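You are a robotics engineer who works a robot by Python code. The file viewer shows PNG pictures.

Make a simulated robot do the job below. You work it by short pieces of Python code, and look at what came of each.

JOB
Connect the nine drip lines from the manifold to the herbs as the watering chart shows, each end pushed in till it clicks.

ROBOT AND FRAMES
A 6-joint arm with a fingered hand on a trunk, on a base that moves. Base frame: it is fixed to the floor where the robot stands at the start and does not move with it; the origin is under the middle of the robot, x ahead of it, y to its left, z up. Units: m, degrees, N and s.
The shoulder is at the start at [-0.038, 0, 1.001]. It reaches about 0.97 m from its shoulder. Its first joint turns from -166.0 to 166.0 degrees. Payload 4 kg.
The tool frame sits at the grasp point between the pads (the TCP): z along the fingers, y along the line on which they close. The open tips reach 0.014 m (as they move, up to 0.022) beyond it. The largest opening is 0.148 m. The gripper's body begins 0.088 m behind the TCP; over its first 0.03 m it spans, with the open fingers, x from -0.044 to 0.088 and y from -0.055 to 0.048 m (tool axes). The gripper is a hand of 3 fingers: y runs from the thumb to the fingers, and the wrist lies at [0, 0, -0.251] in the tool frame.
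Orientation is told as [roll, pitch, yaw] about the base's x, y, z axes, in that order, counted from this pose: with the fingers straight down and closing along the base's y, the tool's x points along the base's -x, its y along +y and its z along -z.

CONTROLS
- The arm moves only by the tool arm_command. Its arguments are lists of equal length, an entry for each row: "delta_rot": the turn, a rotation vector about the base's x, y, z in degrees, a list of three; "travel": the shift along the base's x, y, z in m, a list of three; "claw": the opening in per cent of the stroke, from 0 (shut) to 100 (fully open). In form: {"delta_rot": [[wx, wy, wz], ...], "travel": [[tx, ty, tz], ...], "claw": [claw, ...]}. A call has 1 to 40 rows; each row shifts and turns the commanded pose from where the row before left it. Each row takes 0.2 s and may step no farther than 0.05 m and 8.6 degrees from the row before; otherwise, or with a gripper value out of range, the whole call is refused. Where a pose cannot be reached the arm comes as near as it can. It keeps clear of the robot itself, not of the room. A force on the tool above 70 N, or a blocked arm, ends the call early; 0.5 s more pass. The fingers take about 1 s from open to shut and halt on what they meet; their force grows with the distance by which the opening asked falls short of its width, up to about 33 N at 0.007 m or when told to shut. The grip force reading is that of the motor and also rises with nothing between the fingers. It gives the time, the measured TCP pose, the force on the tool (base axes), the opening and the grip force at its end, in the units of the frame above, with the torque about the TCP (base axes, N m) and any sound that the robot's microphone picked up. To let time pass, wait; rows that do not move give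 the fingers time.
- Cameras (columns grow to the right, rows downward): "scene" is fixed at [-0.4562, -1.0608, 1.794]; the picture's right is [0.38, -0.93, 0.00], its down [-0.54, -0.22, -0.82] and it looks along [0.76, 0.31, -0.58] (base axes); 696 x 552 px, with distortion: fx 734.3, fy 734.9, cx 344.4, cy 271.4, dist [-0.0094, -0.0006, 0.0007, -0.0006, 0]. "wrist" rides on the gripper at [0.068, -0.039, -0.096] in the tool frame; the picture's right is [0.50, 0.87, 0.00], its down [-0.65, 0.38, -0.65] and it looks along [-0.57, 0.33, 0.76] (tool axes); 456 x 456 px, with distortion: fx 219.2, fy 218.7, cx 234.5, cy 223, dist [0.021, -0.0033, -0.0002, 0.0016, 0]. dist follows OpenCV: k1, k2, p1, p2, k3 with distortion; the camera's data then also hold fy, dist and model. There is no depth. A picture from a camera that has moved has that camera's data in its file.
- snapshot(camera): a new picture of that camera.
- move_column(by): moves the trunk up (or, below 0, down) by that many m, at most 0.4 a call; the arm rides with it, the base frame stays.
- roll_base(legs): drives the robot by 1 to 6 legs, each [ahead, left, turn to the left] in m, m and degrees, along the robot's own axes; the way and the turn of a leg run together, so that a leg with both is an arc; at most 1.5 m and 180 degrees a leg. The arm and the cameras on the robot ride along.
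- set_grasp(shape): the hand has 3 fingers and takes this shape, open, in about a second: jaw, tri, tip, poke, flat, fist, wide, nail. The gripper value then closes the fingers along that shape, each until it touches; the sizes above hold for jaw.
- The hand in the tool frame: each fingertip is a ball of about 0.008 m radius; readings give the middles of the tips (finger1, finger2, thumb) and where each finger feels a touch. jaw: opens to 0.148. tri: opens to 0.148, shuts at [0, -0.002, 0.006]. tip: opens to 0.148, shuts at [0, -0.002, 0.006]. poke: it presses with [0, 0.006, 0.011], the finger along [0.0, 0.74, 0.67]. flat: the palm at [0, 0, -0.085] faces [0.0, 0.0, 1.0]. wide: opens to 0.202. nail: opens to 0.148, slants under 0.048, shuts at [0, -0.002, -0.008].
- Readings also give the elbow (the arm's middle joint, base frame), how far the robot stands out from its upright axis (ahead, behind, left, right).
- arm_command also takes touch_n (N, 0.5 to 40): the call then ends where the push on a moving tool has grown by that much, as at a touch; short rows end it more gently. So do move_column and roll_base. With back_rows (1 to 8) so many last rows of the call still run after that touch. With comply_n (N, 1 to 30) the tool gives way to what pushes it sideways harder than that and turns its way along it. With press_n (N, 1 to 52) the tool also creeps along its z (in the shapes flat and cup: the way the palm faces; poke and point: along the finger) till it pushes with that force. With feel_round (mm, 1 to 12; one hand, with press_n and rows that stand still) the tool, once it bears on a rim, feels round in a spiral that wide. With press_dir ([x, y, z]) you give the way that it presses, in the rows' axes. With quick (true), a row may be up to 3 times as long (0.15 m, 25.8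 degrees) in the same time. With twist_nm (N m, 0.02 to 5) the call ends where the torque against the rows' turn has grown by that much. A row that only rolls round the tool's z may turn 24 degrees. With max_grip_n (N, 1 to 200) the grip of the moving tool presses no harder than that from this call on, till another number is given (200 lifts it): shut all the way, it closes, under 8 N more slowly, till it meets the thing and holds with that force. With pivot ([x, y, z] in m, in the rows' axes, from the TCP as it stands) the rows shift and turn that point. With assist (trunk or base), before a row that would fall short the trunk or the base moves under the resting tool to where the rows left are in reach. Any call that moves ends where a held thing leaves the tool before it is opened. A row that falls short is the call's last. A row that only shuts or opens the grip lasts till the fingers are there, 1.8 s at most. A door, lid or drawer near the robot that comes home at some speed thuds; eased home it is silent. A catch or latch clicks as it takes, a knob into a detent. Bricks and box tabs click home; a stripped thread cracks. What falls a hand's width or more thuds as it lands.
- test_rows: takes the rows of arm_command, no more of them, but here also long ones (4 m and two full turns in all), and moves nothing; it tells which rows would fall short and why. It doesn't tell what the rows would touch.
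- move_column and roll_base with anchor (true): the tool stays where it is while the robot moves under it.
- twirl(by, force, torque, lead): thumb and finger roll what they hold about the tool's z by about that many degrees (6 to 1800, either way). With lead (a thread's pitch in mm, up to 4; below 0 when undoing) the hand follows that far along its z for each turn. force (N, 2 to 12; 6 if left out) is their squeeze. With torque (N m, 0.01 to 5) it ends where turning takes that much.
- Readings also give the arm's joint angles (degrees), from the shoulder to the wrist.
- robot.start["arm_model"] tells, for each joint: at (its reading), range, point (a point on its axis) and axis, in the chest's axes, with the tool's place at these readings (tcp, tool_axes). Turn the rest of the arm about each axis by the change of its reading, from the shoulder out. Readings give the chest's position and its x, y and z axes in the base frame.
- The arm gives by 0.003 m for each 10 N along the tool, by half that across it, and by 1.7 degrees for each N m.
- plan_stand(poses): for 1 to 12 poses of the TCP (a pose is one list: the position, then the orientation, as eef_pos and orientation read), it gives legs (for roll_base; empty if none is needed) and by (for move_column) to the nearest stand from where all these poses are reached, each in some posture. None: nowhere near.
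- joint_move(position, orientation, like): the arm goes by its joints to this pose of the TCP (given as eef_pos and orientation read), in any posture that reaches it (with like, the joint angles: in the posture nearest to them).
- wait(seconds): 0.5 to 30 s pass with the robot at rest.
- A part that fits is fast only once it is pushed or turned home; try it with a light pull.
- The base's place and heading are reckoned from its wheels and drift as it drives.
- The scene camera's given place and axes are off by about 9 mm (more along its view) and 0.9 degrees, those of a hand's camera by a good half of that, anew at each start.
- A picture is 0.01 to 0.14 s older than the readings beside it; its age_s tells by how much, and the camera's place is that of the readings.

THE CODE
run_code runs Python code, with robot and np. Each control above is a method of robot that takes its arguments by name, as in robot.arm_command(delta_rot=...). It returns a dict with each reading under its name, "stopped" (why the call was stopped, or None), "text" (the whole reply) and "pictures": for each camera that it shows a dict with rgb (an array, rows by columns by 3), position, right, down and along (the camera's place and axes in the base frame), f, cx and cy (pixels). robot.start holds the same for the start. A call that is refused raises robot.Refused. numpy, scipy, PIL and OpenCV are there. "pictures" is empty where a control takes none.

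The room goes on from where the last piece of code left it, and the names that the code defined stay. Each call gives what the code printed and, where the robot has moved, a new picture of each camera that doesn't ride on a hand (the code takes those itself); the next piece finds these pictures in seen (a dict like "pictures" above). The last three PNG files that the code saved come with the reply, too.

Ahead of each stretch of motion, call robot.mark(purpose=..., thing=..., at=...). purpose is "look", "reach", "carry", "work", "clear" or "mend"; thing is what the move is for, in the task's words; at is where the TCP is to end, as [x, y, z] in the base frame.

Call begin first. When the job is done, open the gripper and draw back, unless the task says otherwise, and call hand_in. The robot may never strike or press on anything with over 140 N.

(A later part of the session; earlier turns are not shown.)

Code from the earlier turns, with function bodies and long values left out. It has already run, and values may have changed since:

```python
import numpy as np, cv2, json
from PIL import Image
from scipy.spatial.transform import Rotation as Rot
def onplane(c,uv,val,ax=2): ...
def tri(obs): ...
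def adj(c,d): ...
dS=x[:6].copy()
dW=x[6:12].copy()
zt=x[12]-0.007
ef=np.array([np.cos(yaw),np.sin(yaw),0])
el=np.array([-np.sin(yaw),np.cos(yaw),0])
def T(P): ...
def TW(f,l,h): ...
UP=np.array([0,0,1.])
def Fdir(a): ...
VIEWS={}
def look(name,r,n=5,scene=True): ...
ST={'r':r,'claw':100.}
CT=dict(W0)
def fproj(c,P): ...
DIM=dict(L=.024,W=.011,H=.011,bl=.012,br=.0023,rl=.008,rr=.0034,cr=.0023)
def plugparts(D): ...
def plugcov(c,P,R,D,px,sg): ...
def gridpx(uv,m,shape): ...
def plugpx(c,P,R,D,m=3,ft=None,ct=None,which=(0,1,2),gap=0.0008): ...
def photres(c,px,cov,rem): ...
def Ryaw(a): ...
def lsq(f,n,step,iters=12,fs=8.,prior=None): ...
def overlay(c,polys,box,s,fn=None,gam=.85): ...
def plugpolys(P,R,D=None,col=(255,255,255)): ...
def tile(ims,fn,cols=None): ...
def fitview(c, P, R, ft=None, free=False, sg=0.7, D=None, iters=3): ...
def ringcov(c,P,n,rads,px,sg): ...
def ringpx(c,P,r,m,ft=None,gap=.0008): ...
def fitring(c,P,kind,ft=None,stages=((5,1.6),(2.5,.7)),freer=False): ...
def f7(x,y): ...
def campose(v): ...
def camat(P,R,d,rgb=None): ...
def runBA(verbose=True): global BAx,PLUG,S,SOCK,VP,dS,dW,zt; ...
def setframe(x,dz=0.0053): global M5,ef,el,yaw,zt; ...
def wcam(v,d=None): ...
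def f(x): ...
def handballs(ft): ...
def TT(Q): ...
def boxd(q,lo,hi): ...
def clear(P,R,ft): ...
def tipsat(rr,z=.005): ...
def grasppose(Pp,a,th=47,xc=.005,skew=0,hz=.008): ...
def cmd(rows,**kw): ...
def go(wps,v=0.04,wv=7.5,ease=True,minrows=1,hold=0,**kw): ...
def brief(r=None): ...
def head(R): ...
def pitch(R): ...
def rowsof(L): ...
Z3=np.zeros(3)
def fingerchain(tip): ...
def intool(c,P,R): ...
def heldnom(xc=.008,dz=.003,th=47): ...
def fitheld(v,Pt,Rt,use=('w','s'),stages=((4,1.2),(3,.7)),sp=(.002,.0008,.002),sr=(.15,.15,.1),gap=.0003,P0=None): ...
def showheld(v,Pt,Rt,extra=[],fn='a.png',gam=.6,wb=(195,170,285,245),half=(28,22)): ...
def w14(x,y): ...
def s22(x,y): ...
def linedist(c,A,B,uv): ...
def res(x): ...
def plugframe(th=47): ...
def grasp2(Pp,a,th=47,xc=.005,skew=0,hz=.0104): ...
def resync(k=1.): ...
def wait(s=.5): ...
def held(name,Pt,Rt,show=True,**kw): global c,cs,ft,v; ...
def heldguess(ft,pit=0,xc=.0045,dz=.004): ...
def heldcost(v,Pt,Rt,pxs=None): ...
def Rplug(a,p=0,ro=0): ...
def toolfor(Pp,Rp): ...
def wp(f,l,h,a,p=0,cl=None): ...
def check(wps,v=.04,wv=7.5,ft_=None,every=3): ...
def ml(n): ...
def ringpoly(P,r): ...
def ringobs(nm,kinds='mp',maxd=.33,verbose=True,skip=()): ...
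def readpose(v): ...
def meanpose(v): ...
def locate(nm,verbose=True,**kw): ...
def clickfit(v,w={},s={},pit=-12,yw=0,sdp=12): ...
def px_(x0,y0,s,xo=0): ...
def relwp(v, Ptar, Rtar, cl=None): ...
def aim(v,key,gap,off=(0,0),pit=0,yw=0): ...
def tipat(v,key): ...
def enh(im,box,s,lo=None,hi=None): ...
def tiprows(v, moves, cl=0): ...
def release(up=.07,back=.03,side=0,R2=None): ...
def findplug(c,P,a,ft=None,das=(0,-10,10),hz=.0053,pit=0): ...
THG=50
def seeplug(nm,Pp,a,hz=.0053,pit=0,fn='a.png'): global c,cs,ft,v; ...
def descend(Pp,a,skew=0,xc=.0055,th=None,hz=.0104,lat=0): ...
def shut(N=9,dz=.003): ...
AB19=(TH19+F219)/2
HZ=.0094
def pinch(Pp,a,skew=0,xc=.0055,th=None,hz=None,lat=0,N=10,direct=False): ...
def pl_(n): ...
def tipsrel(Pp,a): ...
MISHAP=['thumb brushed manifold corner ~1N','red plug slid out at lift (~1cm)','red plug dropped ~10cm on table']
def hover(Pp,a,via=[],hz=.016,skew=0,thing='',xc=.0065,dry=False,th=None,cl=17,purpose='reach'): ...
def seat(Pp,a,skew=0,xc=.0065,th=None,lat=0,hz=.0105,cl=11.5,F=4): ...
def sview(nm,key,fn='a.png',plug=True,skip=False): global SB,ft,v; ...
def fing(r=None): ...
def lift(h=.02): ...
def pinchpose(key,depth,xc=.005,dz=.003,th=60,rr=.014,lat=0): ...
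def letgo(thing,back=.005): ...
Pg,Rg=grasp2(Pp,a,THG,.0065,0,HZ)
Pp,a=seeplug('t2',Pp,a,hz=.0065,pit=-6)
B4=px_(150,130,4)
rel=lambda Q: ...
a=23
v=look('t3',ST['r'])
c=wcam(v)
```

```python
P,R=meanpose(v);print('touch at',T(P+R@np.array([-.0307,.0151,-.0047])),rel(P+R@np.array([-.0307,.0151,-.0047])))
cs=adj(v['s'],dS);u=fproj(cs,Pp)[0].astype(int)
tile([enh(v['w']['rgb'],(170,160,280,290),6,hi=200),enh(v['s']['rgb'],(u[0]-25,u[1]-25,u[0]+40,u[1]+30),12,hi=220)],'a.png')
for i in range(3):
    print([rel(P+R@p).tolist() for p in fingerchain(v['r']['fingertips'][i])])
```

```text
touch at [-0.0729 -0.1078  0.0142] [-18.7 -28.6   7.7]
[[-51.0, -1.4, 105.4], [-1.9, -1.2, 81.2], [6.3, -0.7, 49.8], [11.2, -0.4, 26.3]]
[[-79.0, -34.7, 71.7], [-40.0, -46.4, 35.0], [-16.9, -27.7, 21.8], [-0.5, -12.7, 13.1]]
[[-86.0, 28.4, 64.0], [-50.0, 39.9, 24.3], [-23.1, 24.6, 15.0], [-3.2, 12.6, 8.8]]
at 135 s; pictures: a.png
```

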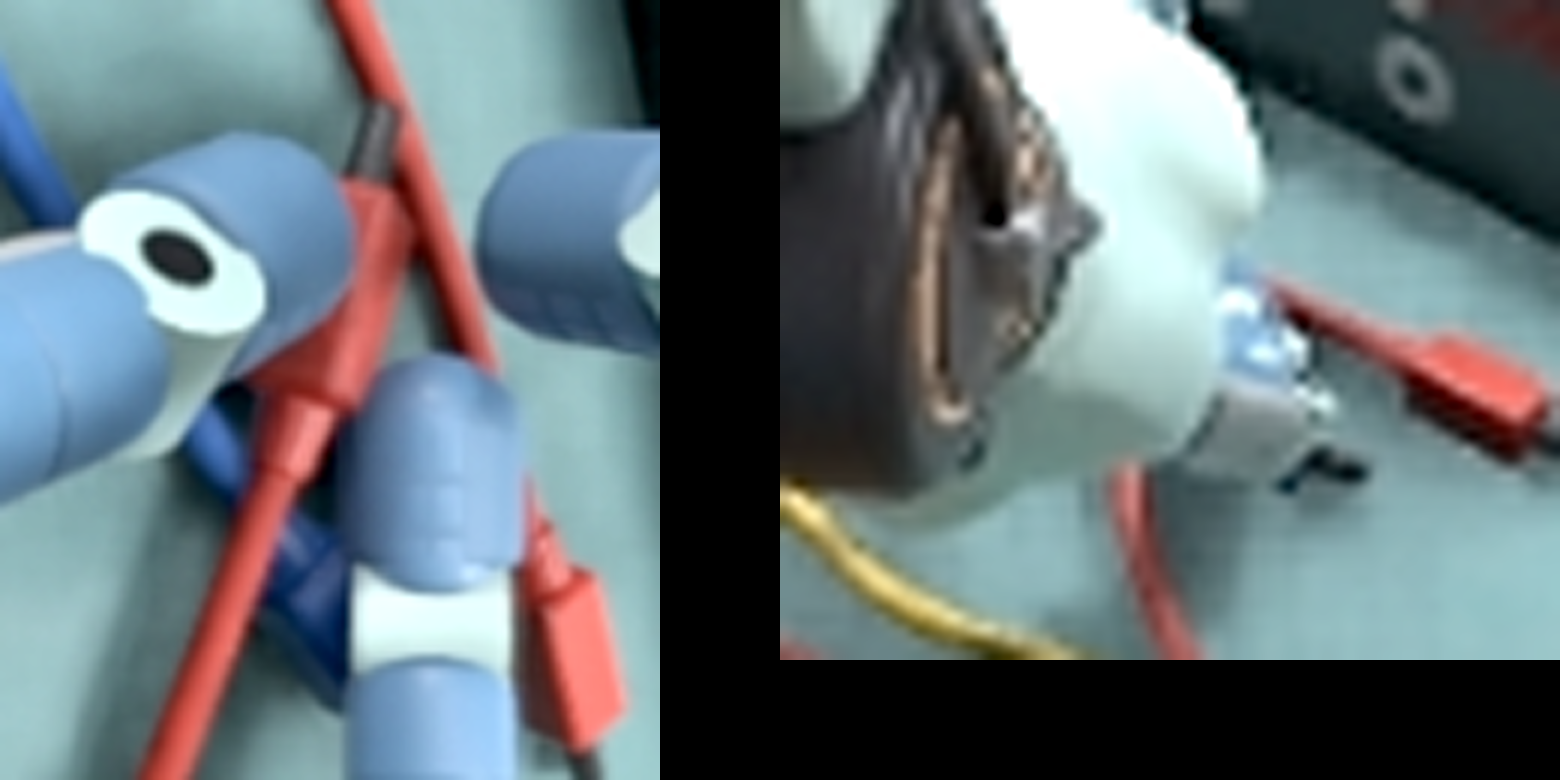

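```python
MISHAP.append('a finger stood on a loose blue plug (5 N) while reaching for a red one')
robot.mark(purpose='mend',thing='loose end of the red THYME line',at=list(ST['cmd'][0]+UP*.008))
r=cmd(rowsof([(UP*.004,17),(UP*.004,17),(Z3,17)]));brief()
Pp2,a2=seeplug('t4',Pp,a,hz=.0065,pit=-6)
tile([enh(v['w']['rgb'],(170,160,280,290),6,hi=200),enh(v['s']['rgb'],(u[0]-25,u[1]-25,u[0]+40,u[1]+30),12,hi=220)],'b.png')
```

```text
t 136.4 T [-0.0698 -0.0753  0.0333] err mm [ 1.1  0.3 -0.8] F(f,l,z) [1.5 2.6 7. ] open 0.0264 grip 0.1 stop None
   fingertips: [[0.0182, 0.0101, 0.0054], [-0.0222, 0.01, 0.0061], [0.0008, -0.0194, 0.0057]] | touch: [-, [-0.0328, 0.01, 0.0028], -] | joint angles: [23.0, 50.0, 0.0, 121.0, -50.4, -49.3, 66.3]
plug [-0.0652 -0.0747  0.0065] head 20.9 e 22.2 shift [ 1.7 -0.5  0. ]
at 136 s; pictures: scene, a.png, b.png
```

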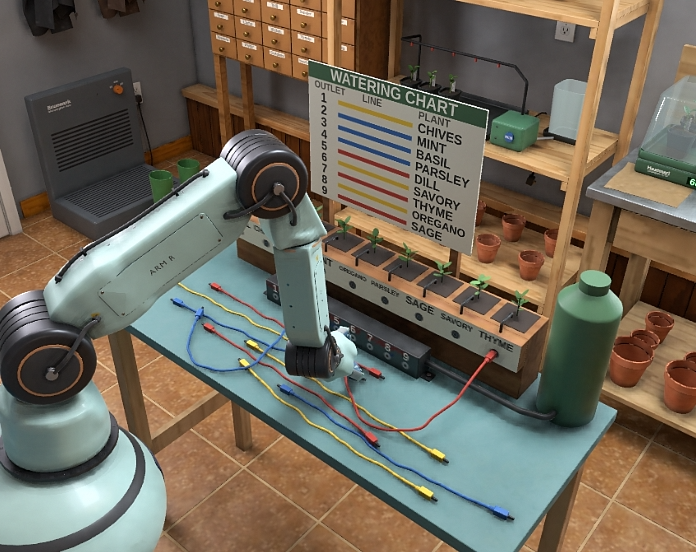

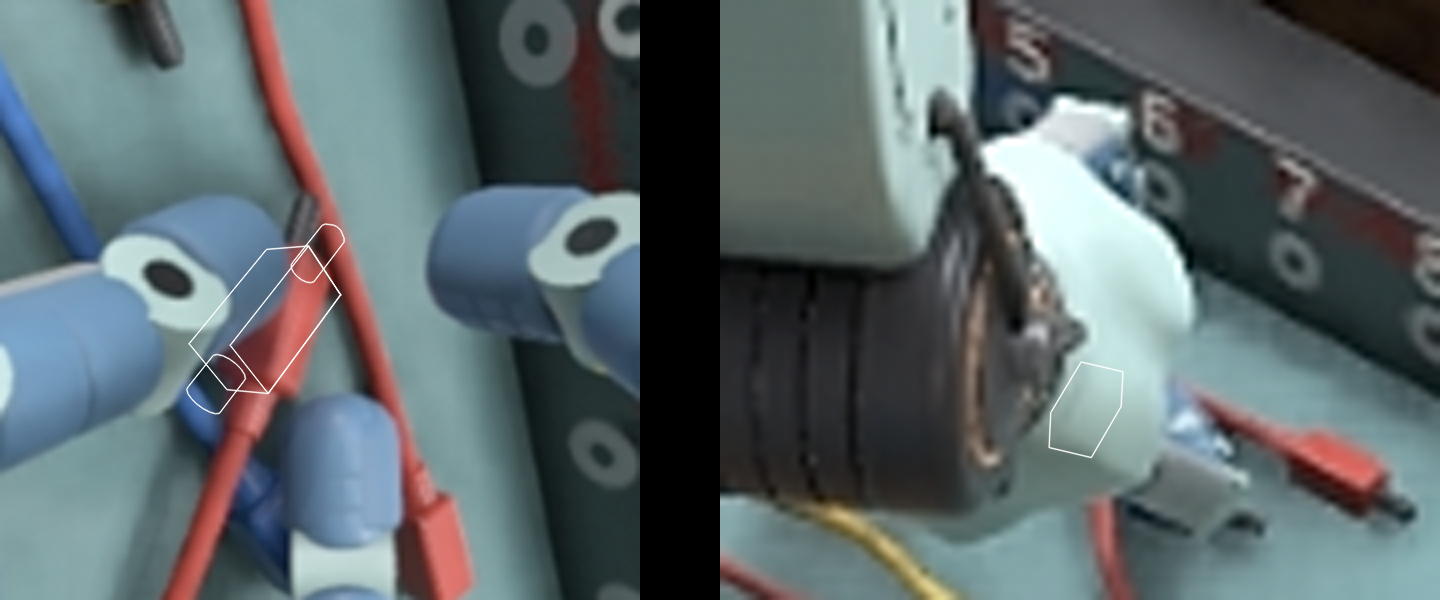

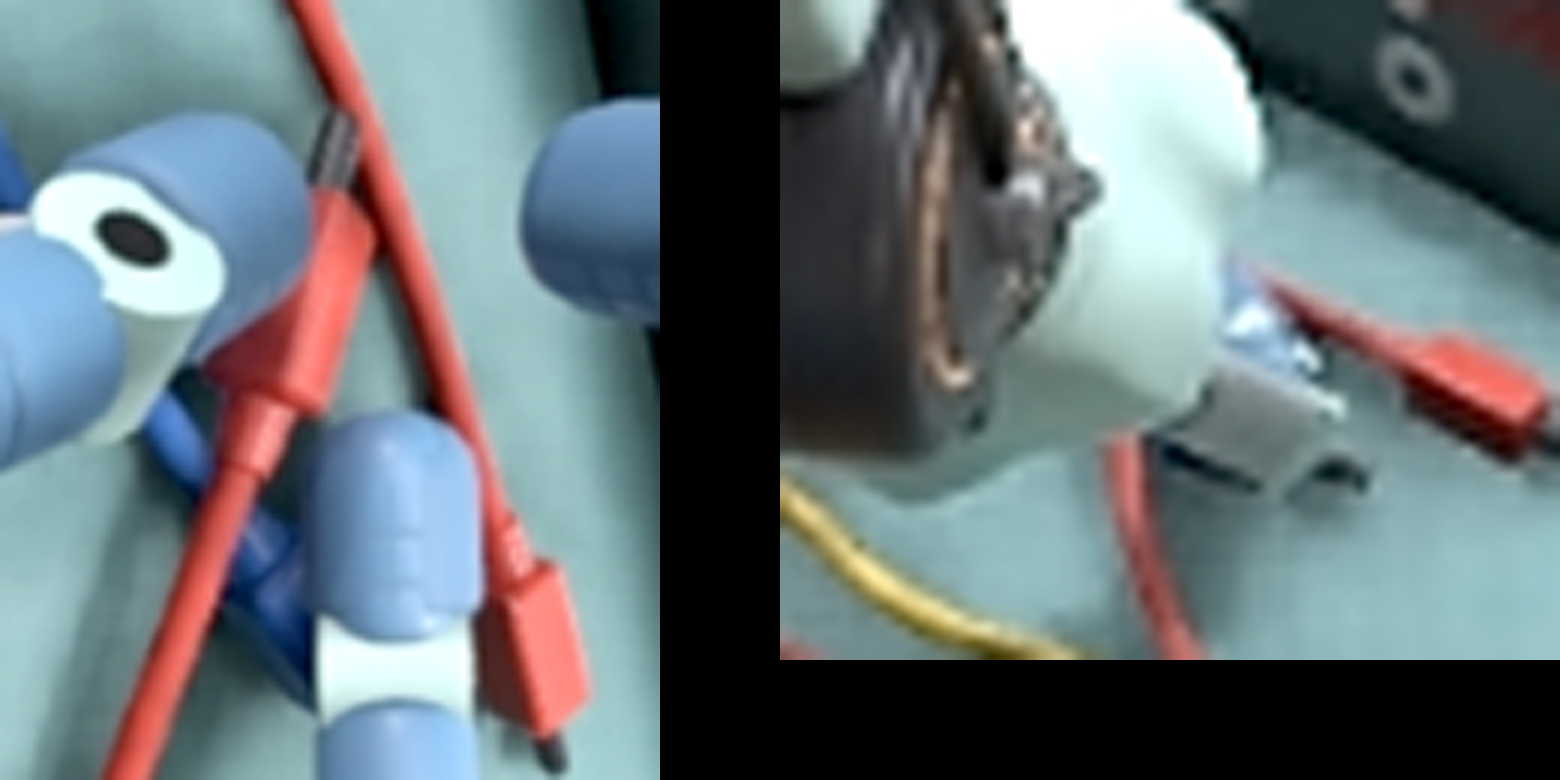

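```python
print(ST['r']['text'])
P,R=meanpose(v);tq=P+R@np.array([-0.0328, 0.01, 0.0028]);print('touch at',T(tq),rel(tq));fing()
r=wait(.5);brief();fing()
print([T(P+R@p).tolist() for p in fingerchain(r['fingertips'][1])])
overlay(wcam(v),[(tq[None],(255,255,0),'pt')],(170,160,300,310),6,'a.png')
overlay(adj(v['s'],dS),[(tq[None],(255,255,0),'pt'),(np.array([P+R@p for p in fingerchain(r['fingertips'][1])]),(0,255,0),'line')],(u[0]-35,u[1]-35,u[0]+40,u[1]+30),12,'b.png')
```

```text
time: 136.4
eef_pos: [0.593, -0.6289, 0.8322]
orientation: [30.5, 42.0, -132.4]
ft_force: [2.2, 2.0, 7.0]
moment: [-0.17, 0.0, 0.04]
opening: 0.0264
gripper_force: 0.1
shape: jaw
fingertips: [[0.0182, 0.0101, 0.0054], [-0.0222, 0.01, 0.0061], [0.0008, -0.0194, 0.0057]]
touch: [-, [-0.0328, 0.01, 0.0028], -]
joint angles: [23.0, 50.0, 0.0, 121.0, -50.4, -49.3, 66.3]
elbow: [0.3635, -0.6027, 1.3365]
joints allow a turn about the tool's z of: [100.0, -240.0]
trunk travel left (down, up): [-0.3, 0.017]
robot x, y, heading: [0.1234, -0.399, -17.6]
stands out: [0.548, 0.26, 0.365, 0.26]
chest position: [0.0811, -0.3828, 1.1563]
chest axes: [[0.9486, -0.3006, -0.0985], [0.3021, 0.9533, -0.0003], [0.094, -0.0295, 0.9951]]
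touch at [-0.0715 -0.1045  0.0135] [-16.2 -26.    7. ]
   r [20.8 24.3 19.4] z [5.4 6.1 5.7] AB 37.3 heights [45.8 18.3 22.9]
t 136.9 T [-0.0703 -0.0756  0.033 ] err mm [ 0.6  0.2 -1.1] F(f,l,z) [1.2 1.9 6.1] open 0.0256 grip 0.2 stop None
   fingertips: [[0.0182, 0.0101, 0.0054], [-0.021, 0.0097, 0.0063], [0.0008, -0.0194, 0.0057]] | touch: [-, [-0.0327, 0.0101, 0.0036], -] | joint angles: [23.0, 50.0, 0.0, 121.0, -50.4, -49.3, 66.3]
   r [20.8 23.1 19.4] z [5.4 6.3 5.7] AB 36.4 heights [45.6 18.5 22.6]
[[-0.13495306106836036, -0.13612073262922306, 0.07668126962802102], [-0.09832807110568752, -0.13369017033320177, 0.0362175132341096], [-0.07910912508958788, -0.11147199750702498, 0.025973343324914633], [-0.06465749566829586, -0.09419885110767065, 0.01856739923232198]]
at 137 s; pictures: scene, a.png, b.png
```

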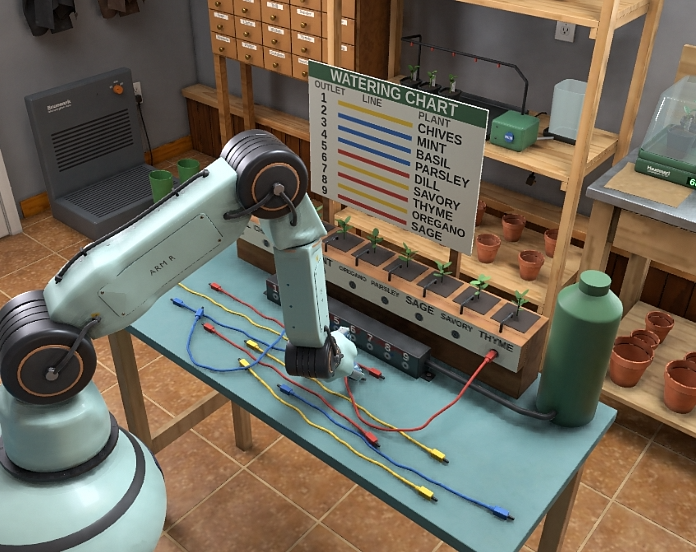

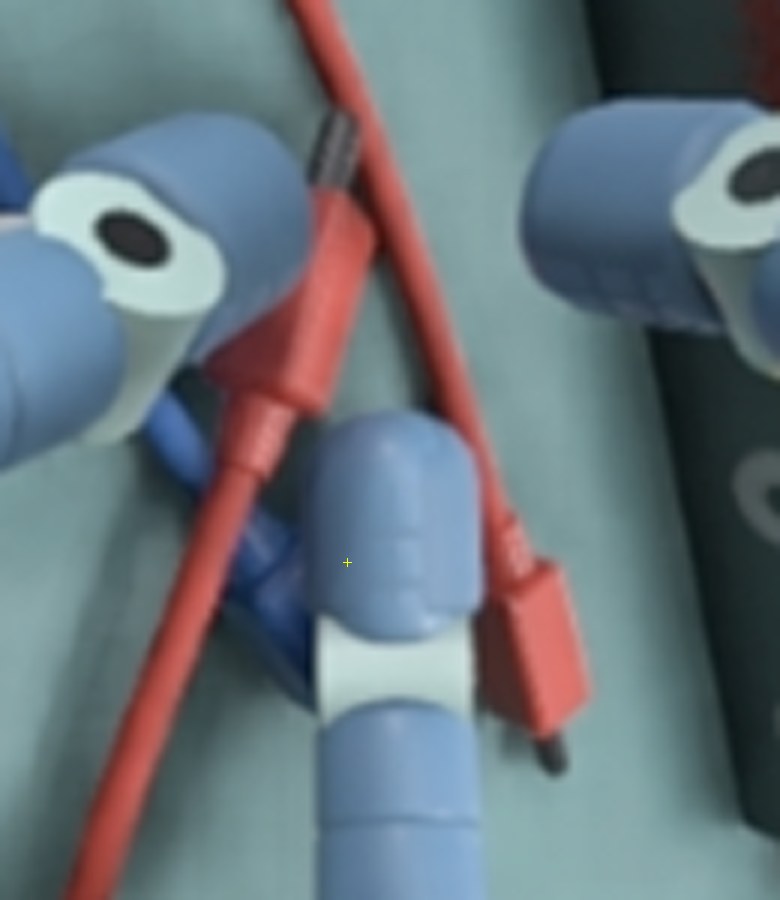

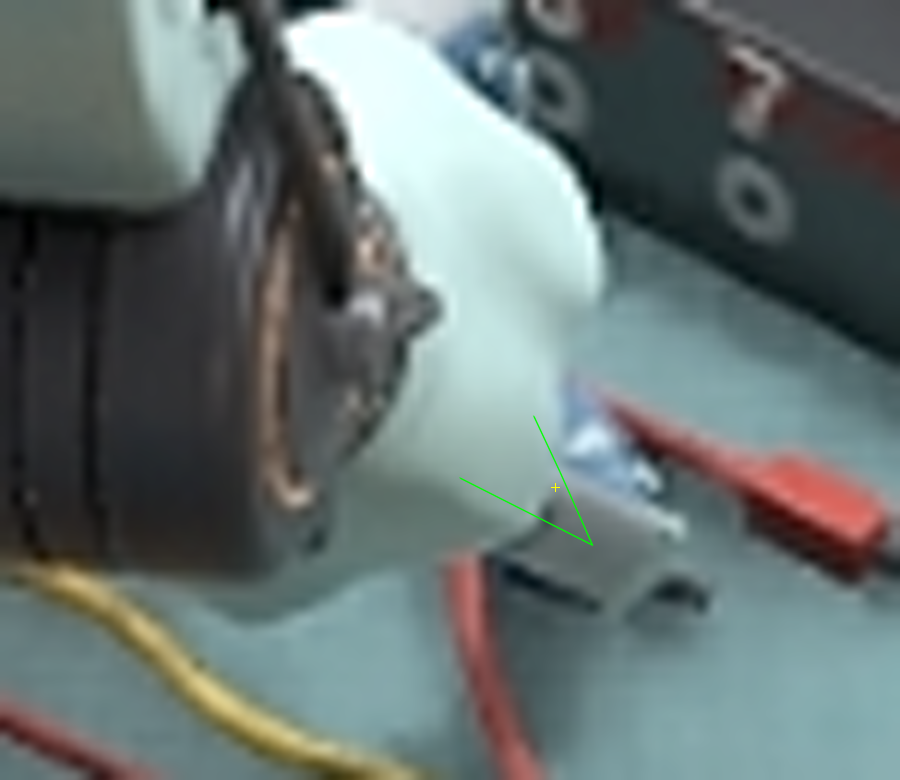

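```python
a=27;Pp=TW(-.065,-.075,.0075)
Pg,Rg=grasp2(Pp,a,34,.007,0,.012)
Pc,Rc_=ST['cmd']
wps=[(Pc+UP*.009,None,16),(Pg+UP*.014,Rg,16)]
check(wps,v=.01,wv=5,ft_=tipsat(.021))
robot.mark(purpose='mend',thing='loose end of the red THYME line',at=list(Pg+UP*.014))
r=go(wps,v=.01,wv=5);brief();fing()
Pp2,a2=seeplug('t5',Pp,a,hz=.0075,pit=0)
tile([enh(v['w']['rgb'],(160,160,280,290),6,hi=200),enh(v['s']['rgb'],(u[0]-25,u[1]-25,u[0]+40,u[1]+30),12,hi=220)],'b.png')
```

```text
rows 6 min [ 19.  44.   0. 115. -71. -49.  67.] max [ 23.  49.   0. 122. -50. -27.  89.] step 6.3 ikerr 0.0000 {'table': (16.1, 'f22', 6)}
t 138.6 T [-0.0634 -0.0742  0.0318] err mm [ 2.3  0.8 -3.9] F(f,l,z) [-0.   0.4 -0.1] open 0.0234 grip 0.1 stop None
   fingertips: [[0.0175, 0.0099, 0.0057], [-0.0164, 0.0099, 0.006], [-0.0003, -0.019, 0.0063]] | joint angles: [18.9, 45.0, 0.0, 114.6, -70.0, -27.6, 88.9]
   r [20.1 19.2 19. ] z [5.7 6.  6.3] AB 33.1 heights [38.4 21.4 21.4]
plug [-0.0634 -0.0738  0.0075] head 28.6 e 19.3 shift [1.6 1.2 0. ]
at 139 s; pictures: scene, a.png, b.png
```

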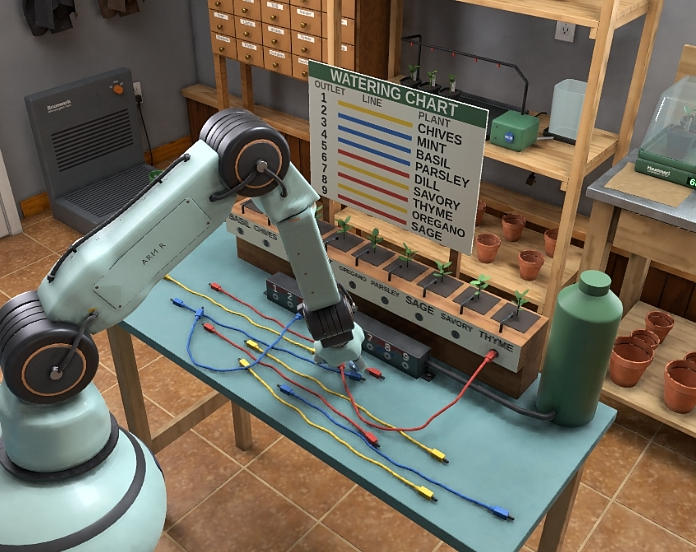

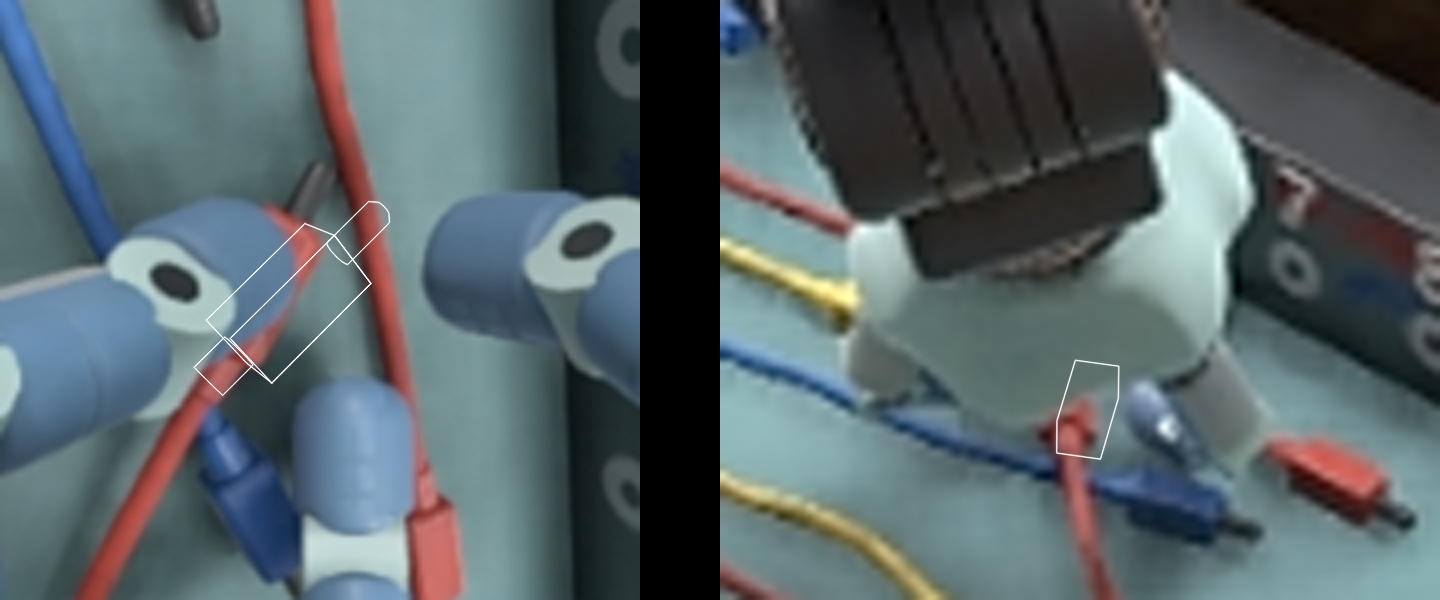

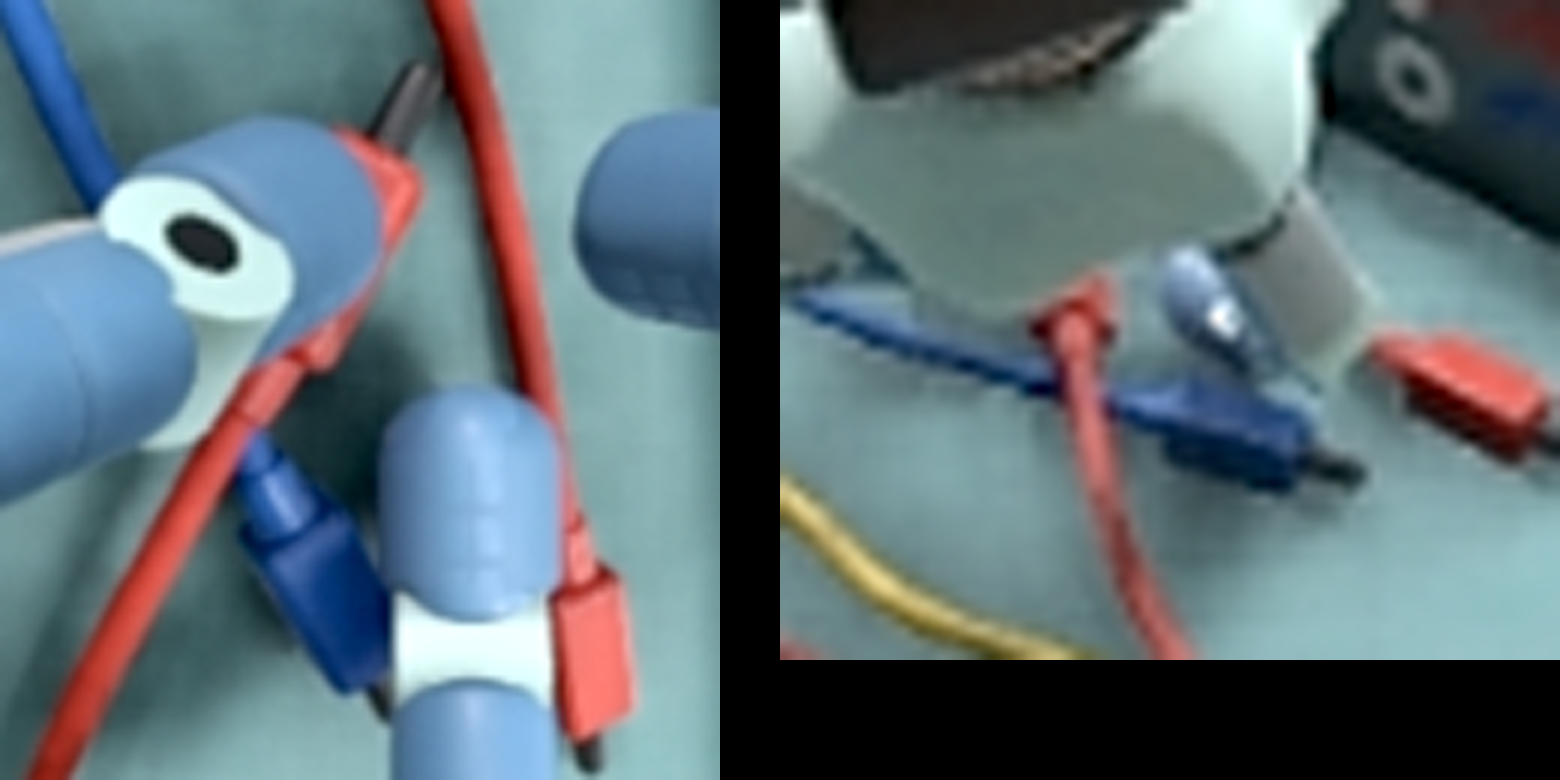

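```python
B6=px_(160,160,6);B4_=px_(170,160,6);Bs=px_(u[0]-25,u[1]-25,12,780)
locate('t5',verbose=False);locate('t4',verbose=False)
c=wcam(v);cs=adj(v['s'],dS);c4=wcam(VIEWS['t4'])
for nm,ob in[('rear w+s',[(c,B6(290,358)),(cs,Bs(1074,318))]),('tip t5+t4',[(c,B6(428,68)),(c4,B4_(342,118))]),('relief end t5+t4',[(c,B6(243,412)),(c4,B4_(243,465))]),
             ('blue rear',[(c,B6(285,515)),(cs,Bs(1170,420))])]:
    Q,e=tri(ob);print(nm,T(Q),np.round(e,4))
for h in(.005,.008,.011,.014):
    A_,B_=onplane(c,B6(428,68),zt+h),onplane(c,B6(243,412),zt+h);print(h,T(A_),T(B_),np.linalg.norm(A_-B_))
```

```text
located by 4 rings: shift [-0.1 -0.8  0.5] sd [0.2 0.2 0.3] rot [-0.02 -0.   -0.  ] res 0.1
located by 4 rings: shift [-0.3  0.1  0.1] sd [0.3 0.2 0.3] rot [-0.02 -0.06 -0.01] res 0.3
rear w+s [-0.0768 -0.0788  0.0132] [0.0002 0.0002]
tip t5+t4 [-0.0544 -0.0555  0.0114] [0.002 0.002]
relief end t5+t4 [-0.0845 -0.0821  0.0194] [0.0018 0.0018]
blue rear [-0.0789 -0.1013  0.0051] [0.0002 0.0002]
0.005 [-0.0516 -0.0548  0.005 ] [-0.0808 -0.087   0.005 ] 0.04343029214014084
0.008 [-0.0531 -0.0541  0.008 ] [-0.0816 -0.0856  0.008 ] 0.04243589007270449
0.011 [-0.0545 -0.0534  0.011 ] [-0.0824 -0.0841  0.011 ] 0.04144148800526803
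0.014 [-0.056  -0.0527  0.014 ] [-0.0832 -0.0827  0.014 ] 0.04044708593783168
at 139 s; pictures: none, as the robot has not moved
```

```python
a=41;Pp=TW(-.0686,-.0706,.011)
Pg,Rg=grasp2(Pp,a,39,.0065,0,.0145)
resync()
wps=[(Pg+UP*.006,Rg,18.5),(Pg+UP*.001,Rg,18.5)]
check(wps,v=.006,wv=4,ft_=tipsat(.021))
robot.mark(purpose='reach',thing='loose end of the red THYME line',at=list(Pg))
r=go(wps,v=.006,wv=4);brief();fing()
v=look('t6',ST['r']);locate('t6',verbose=False);c=wcam(v);cs=adj(v['s'],dS);tipsrel(Pp,a)
pol=plugpolys(Pp,Rplug(45,-11,30))
tile([overlay(c,pol,(160,160,280,290),6,gam=.7),overlay(cs,pol[:1],(u[0]-25,u[1]-25,u[0]+40,u[1]+30),12)],'b.png')
```

```text
rows 6 min [ 19.  45.   0. 111. -85. -37.  87.] max [ 23.  49.   0. 114. -72. -29.  89.] step 4.2 ikerr 0.0000 {'table': (5.6, 'f22', 6)}
t 140.3 T [-0.071  -0.0714  0.0262] err mm [-1.   1.1  0.7] F(f,l,z) [ 0.3 -0.1  1. ] open 0.0267 grip 0.0 stop None
   fingertips: [[0.019, 0.0108, 0.0055], [-0.0182, 0.0099, 0.0051], [0.0004, -0.0223, 0.006]] | joint angles: [23.1, 48.6, 0.0, 110.6, -85.3, -37.0, 87.5]
   r [21.9 20.7 22.3] z [5.5 5.1 6. ] AB 37.2 heights [35.6 15.1 15.2]
located by 5 rings: shift [-0.1 -1.1  0.3] sd [0.2 0.2 0.2] rot [ 0.05 -0.02  0.01] res 0.7
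tips rel plug [[17.6, -0.9, 24.6], [-8.2, -18.1, 4.0], [-7.4, 19.1, 4.1]]
at 140 s; pictures: scene, b.png
```

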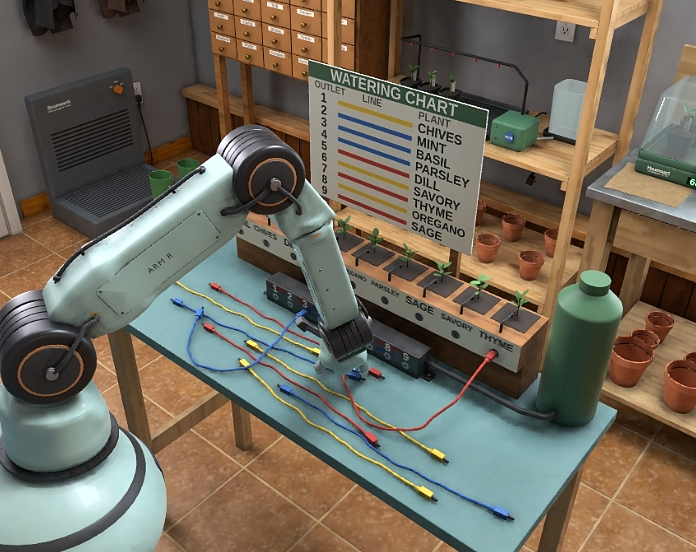

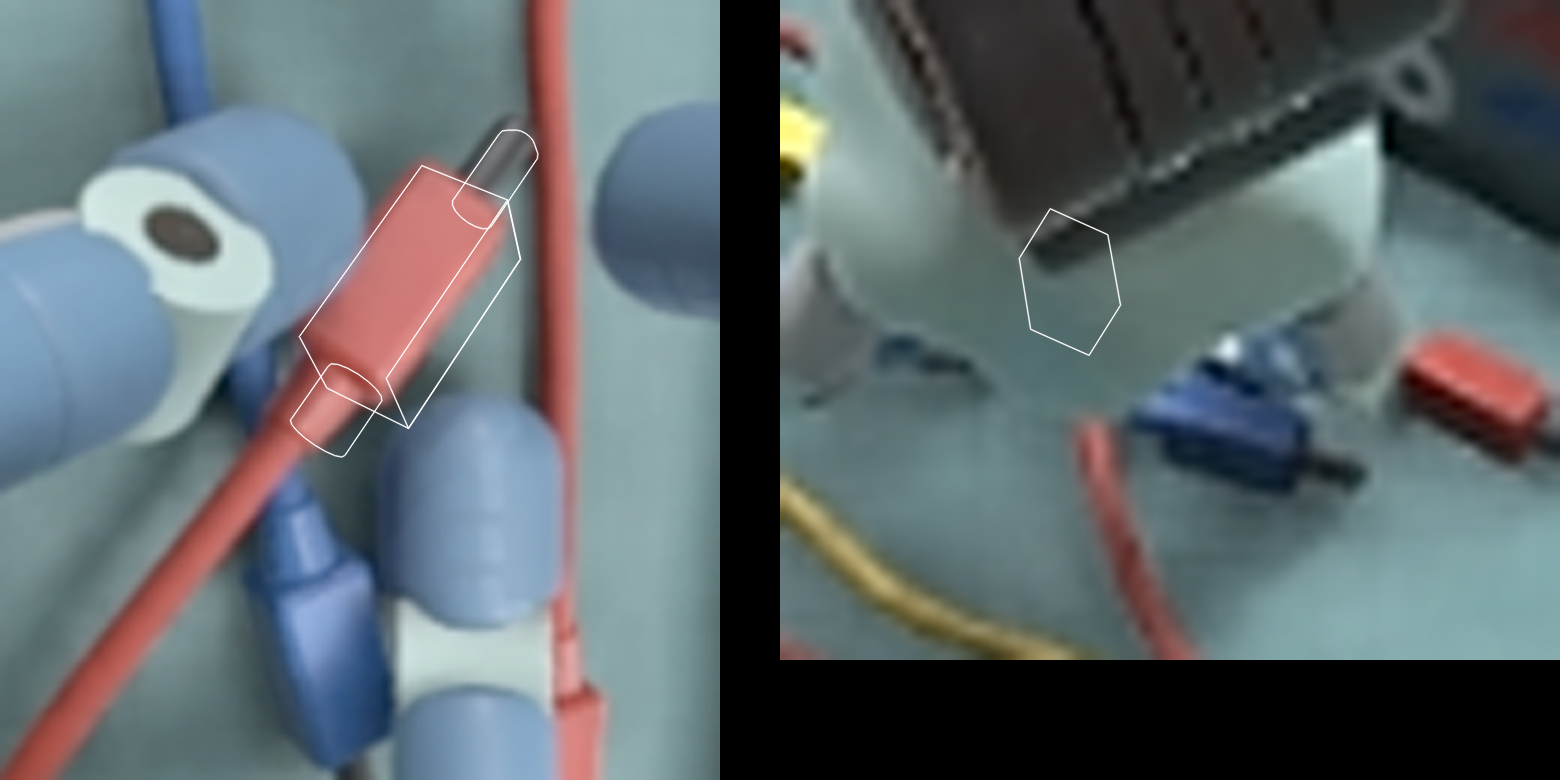

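```python
d=Fdir(a)*.002+Fdir(a+90)*.0005-UP*.0035
w=-Fdir(a)*7.
P,R=meanpose(v);ab=R@AB19;d=d+ab-Rot.from_rotvec(w,degrees=True).apply(ab)
r=cmd(rowsof([(d*.5,16,w*.5),(d*.5,13.5,w*.5),(Z3,10),(Z3,7),(Z3,7),(Z3,7)]),max_grip_n=20);brief();fing()
v=look('t7',ST['r']);c=wcam(v);cs=adj(v['s'],dS)
tile([overlay(c,[],(170,150,290,280),6,gam=.7),overlay(cs,[],(u[0]-25,u[1]-25,u[0]+40,u[1]+30),12)],'b.png')
```

```text
t 142.4 T [-0.0691 -0.0694  0.0223] err mm [0.4 0.1 0.3] F(f,l,z) [0.  0.2 1. ] open 0.0153 grip 14.0 stop None
   fingertips: [[0.0009, -0.0001, -0.0002], [-0.0061, 0.009, 0.0022], [-0.0006, -0.0107, 0.0033]] | touch: [-, -, [-0.0012, -0.0054, 0.0037]] | joint angles: [21.2, 48.0, 0.0, 114.6, -70.2, -35.3, 70.2]
   r [ 0.7 10.9 10.7] z [-0.2  2.2  3.3] AB 20.5 heights [22.9 21.2 15.2]
at 143 s; pictures: scene, b.png
```

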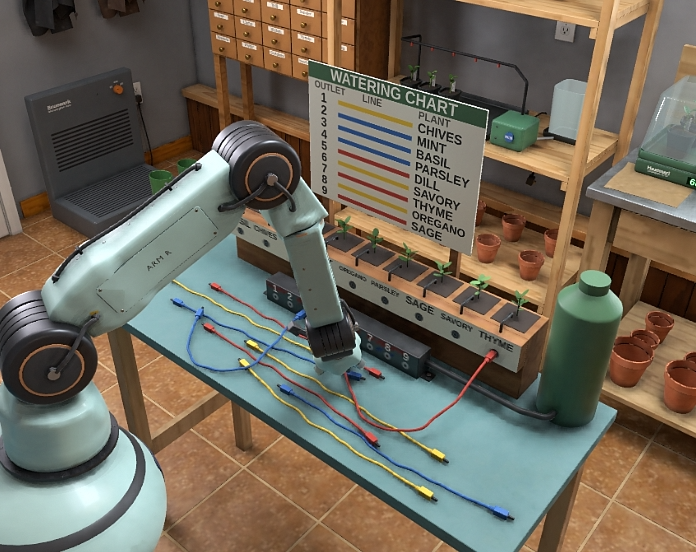

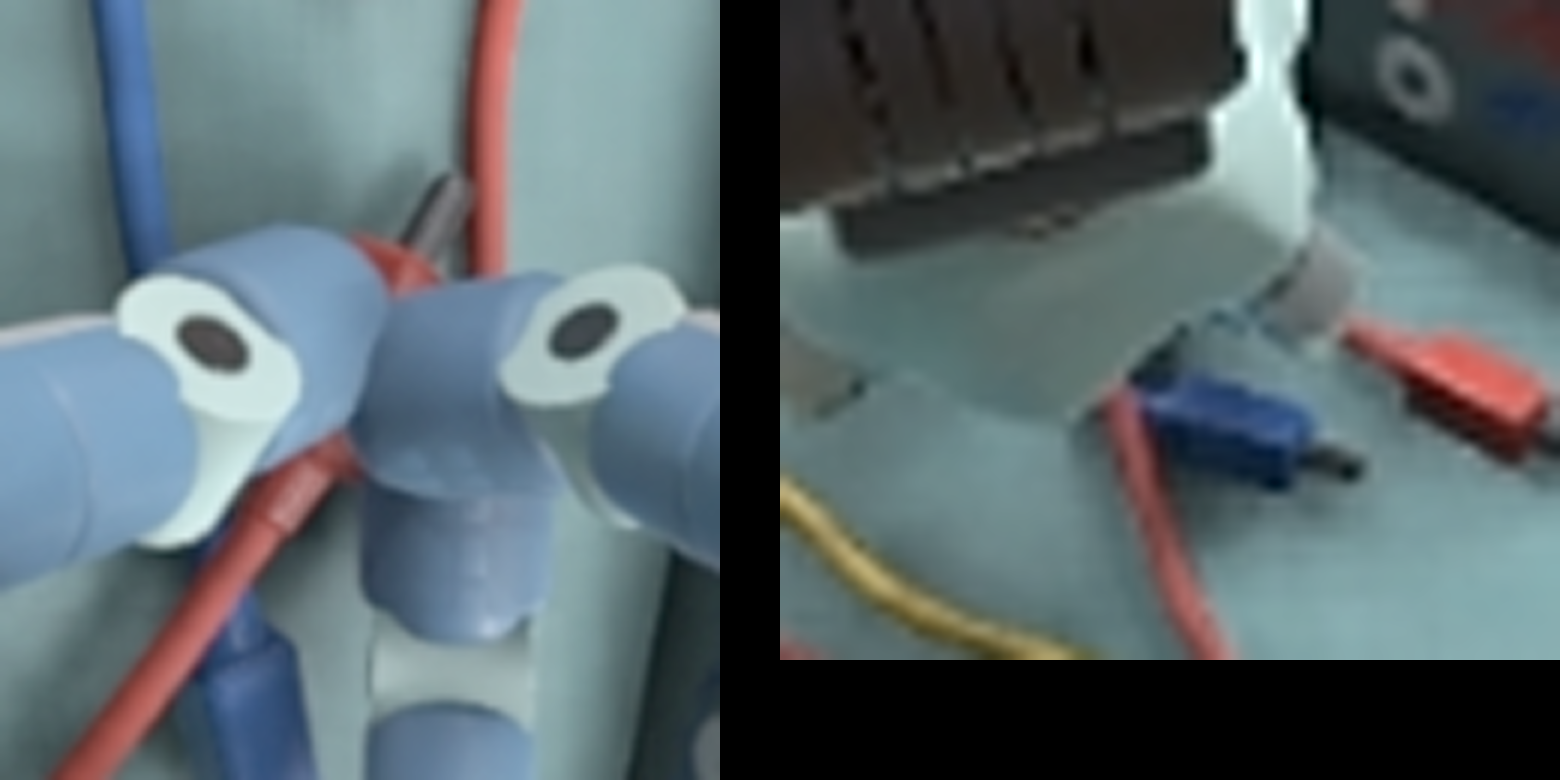

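```python
robot.mark(purpose='mend',thing='loose end of the red THYME line',at=list(ST['cmd'][0]))
w=Fdir(a)*7.
P,R=readpose(v);ab=R@AB19;d=UP*.003+ab-Rot.from_rotvec(w,degrees=True).apply(ab)
r=cmd(rowsof([(d*.5,13,w*.5),(d*.5,17,w*.5),(Z3,17)]),max_grip_n=6);brief();fing()
v=look('t8',ST['r']);locate('t8',verbose=False);c=wcam(v);cs=adj(v['s'],dS)
tile([overlay(c,[],(160,160,280,290),6,gam=.7),overlay(cs,[],(u[0]-25,u[1]-25,u[0]+40,u[1]+30),12)],'b.png')
```

```text
t 143.5 T [-0.0691 -0.0712  0.0253] err mm [-0.7 -0.4  0.3] F(f,l,z) [ 0.2 -0.7  0. ] open 0.0252 grip 0.1 stop None
   fingertips: [[0.0181, 0.0102, 0.0057], [-0.0183, 0.0094, 0.0059], [0.0002, -0.0204, 0.0064]] | joint angles: [22.9, 48.8, 0.0, 110.4, -85.2, -37.1, 87.6]
   r [20.8 20.6 20.4] z [5.7 5.9 6.4] AB 35.1 heights [33.9 13.3 14.5]
located by 5 rings: shift [-0.3 -1.1  0.2] sd [0.2 0.2 0.2] rot [ 0.07 -0.02  0.05] res 1.6
at 144 s; pictures: scene, b.png
```

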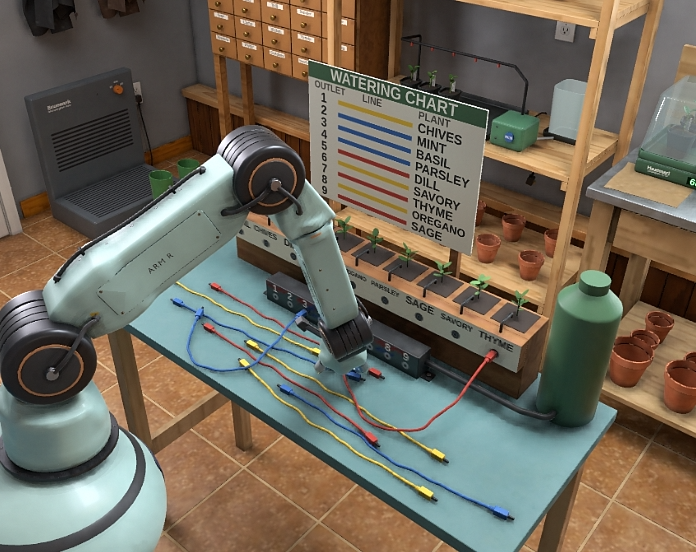

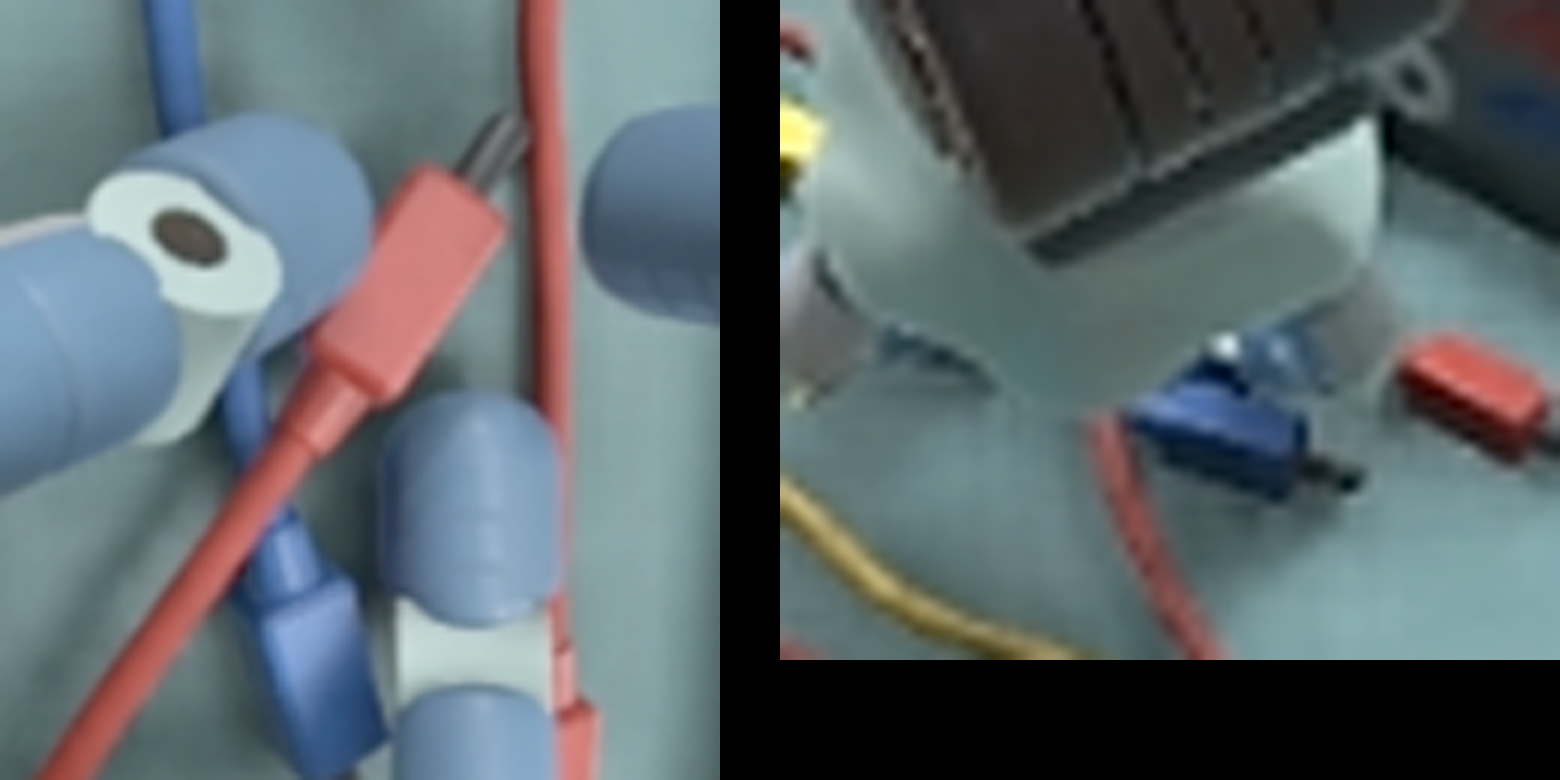

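```python
ft=np.array(v['r']['fingertips'])
def fit6(c,P,R,ft,stages=((5,1.6),(4,1.1),(3,.7))):
    for m,s in stages:
        px=plugpx(c,P,R,DIM,m,ft,adj(CT,dW))
        g=lambda x:(P+R@x[:3],R@Rot.from_rotvec(x[3:6]).as_matrix())
        x,e=lsq(lambda x:photres(c,px,*plugcov(c,*g(x),DIM,px,s)),6,[.00015]*3+[.02]*3,prior=lambda x:10*np.r_[x[:3]/.003,x[3:]/.3]);P,R=g(x)
    return P,R,e
def roll(R): return float(np.degrees(np.arctan2(R[2,1],R[2,2])))
for ro0,h0,p0 in[(-35,.011,-11),(-30,.009,-5),(-40,.013,-15)]:
    Pf,Rf,e=fit6(c,onplane(c,B6(405,280),zt+h0+.004)+[0,0,0]+(lambda d:d/np.linalg.norm(d))(TW(-.068,-.07,.01)-c['position'])*.005,Rplug(45,p0,ro0),ft)
    print(T(Pf),'head %.1f pitch %.1f roll %.1f e %.1f'%(head(Rf),pitch(Rf),roll(Rf),e))
print('cam',T(c['position']))
P,R=meanpose(v);print(((P+ft@R.T-Pf)@Rf*1e3).round(1))
overlay(c,plugpolys(Pf,Rf),(160,160,280,290),6,'a.png',gam=.7);
```

```text
[-0.0638 -0.0705  0.0035] head 48.3 pitch -5.8 roll -40.5 e 12.1
[-0.0628 -0.0703  0.0008] head 51.5 pitch -5.4 roll -24.4 e 10.8
[-0.0638 -0.0705  0.0035] head 48.3 pitch -5.8 roll -40.4 e 12.1
cam [-0.1383 -0.0401  0.1274]
[[ 11.9 -20.5  24.8]
 [-12.6 -15.7  -1.7]
 [ -7.    9.4  22. ]]
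at 144 s; pictures: a.png
```

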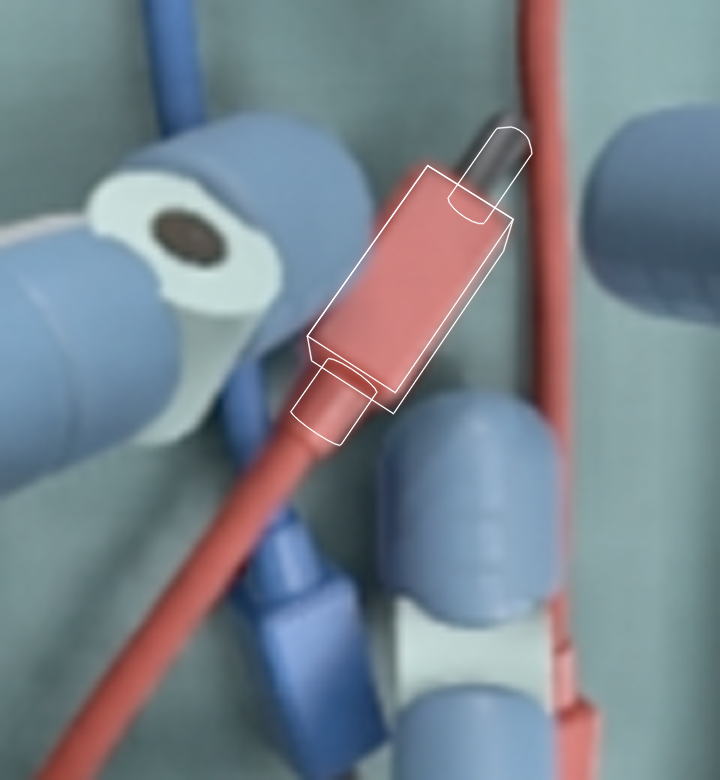

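```python
Pp=TW(-.0668,-.0690,.0085);a=45
Pg,Rg=grasp2(Pp,a,38,.0065,0,.0108)
w=relwp(v,Pg,Rg);Pc,Rc_=ST['cmd'];d=w[0]-Pc;wr=Rot.from_matrix(w[1]@Rc_.T).as_rotvec(degrees=True);print(np.c_[ef,el,UP].T@d*1e3,wr)
robot.mark(purpose='reach',thing='loose end of the red THYME line',at=list(Pg))
r=cmd(rowsof([(d*.5,15,wr*.5),(d*.5,12.5,wr*.5),(Z3,12.5)]),max_grip_n=6);brief();fing()
v=look('t9',ST['r']);c=wcam(v);cs=adj(v['s'],dS);tipsrel(Pp,a)
tile([overlay(c,[],(170,150,290,280),6,gam=.7),overlay(cs,[],(u[0]-25,u[1]-25,u[0]+40,u[1]+30),12)],'b.png')
```

```text
[ 1.3983  1.1921 -4.8348] [-0.7479  0.7396  3.9019]
t 144.7 T [-0.0675 -0.0677  0.0211] err mm [0.2 1.6 0.9] F(f,l,z) [ 0.1  0.3 -0.6] open 0.0209 grip 5.5 stop None
   fingertips: [[0.0095, 0.0054, 0.0016], [-0.0111, 0.0072, 0.0043], [-0.0003, -0.0153, 0.005]] | touch: [-, [-0.0096, 0.002, 0.0035], [-0.0023, -0.0088, 0.0031]] | joint angles: [22.7, 49.8, 0.0, 108.2, -90.4, -37.1, 89.6]
   r [10.9 13.2 15.3] z [1.6 4.3 5. ] AB 25.0 heights [26.6 13.8 12.5]
tips rel plug [[9.5, 0.7, 17.4], [-2.3, -10.8, 4.7], [-3.1, 14.1, 3.3]]
at 145 s; pictures: scene, b.png
```

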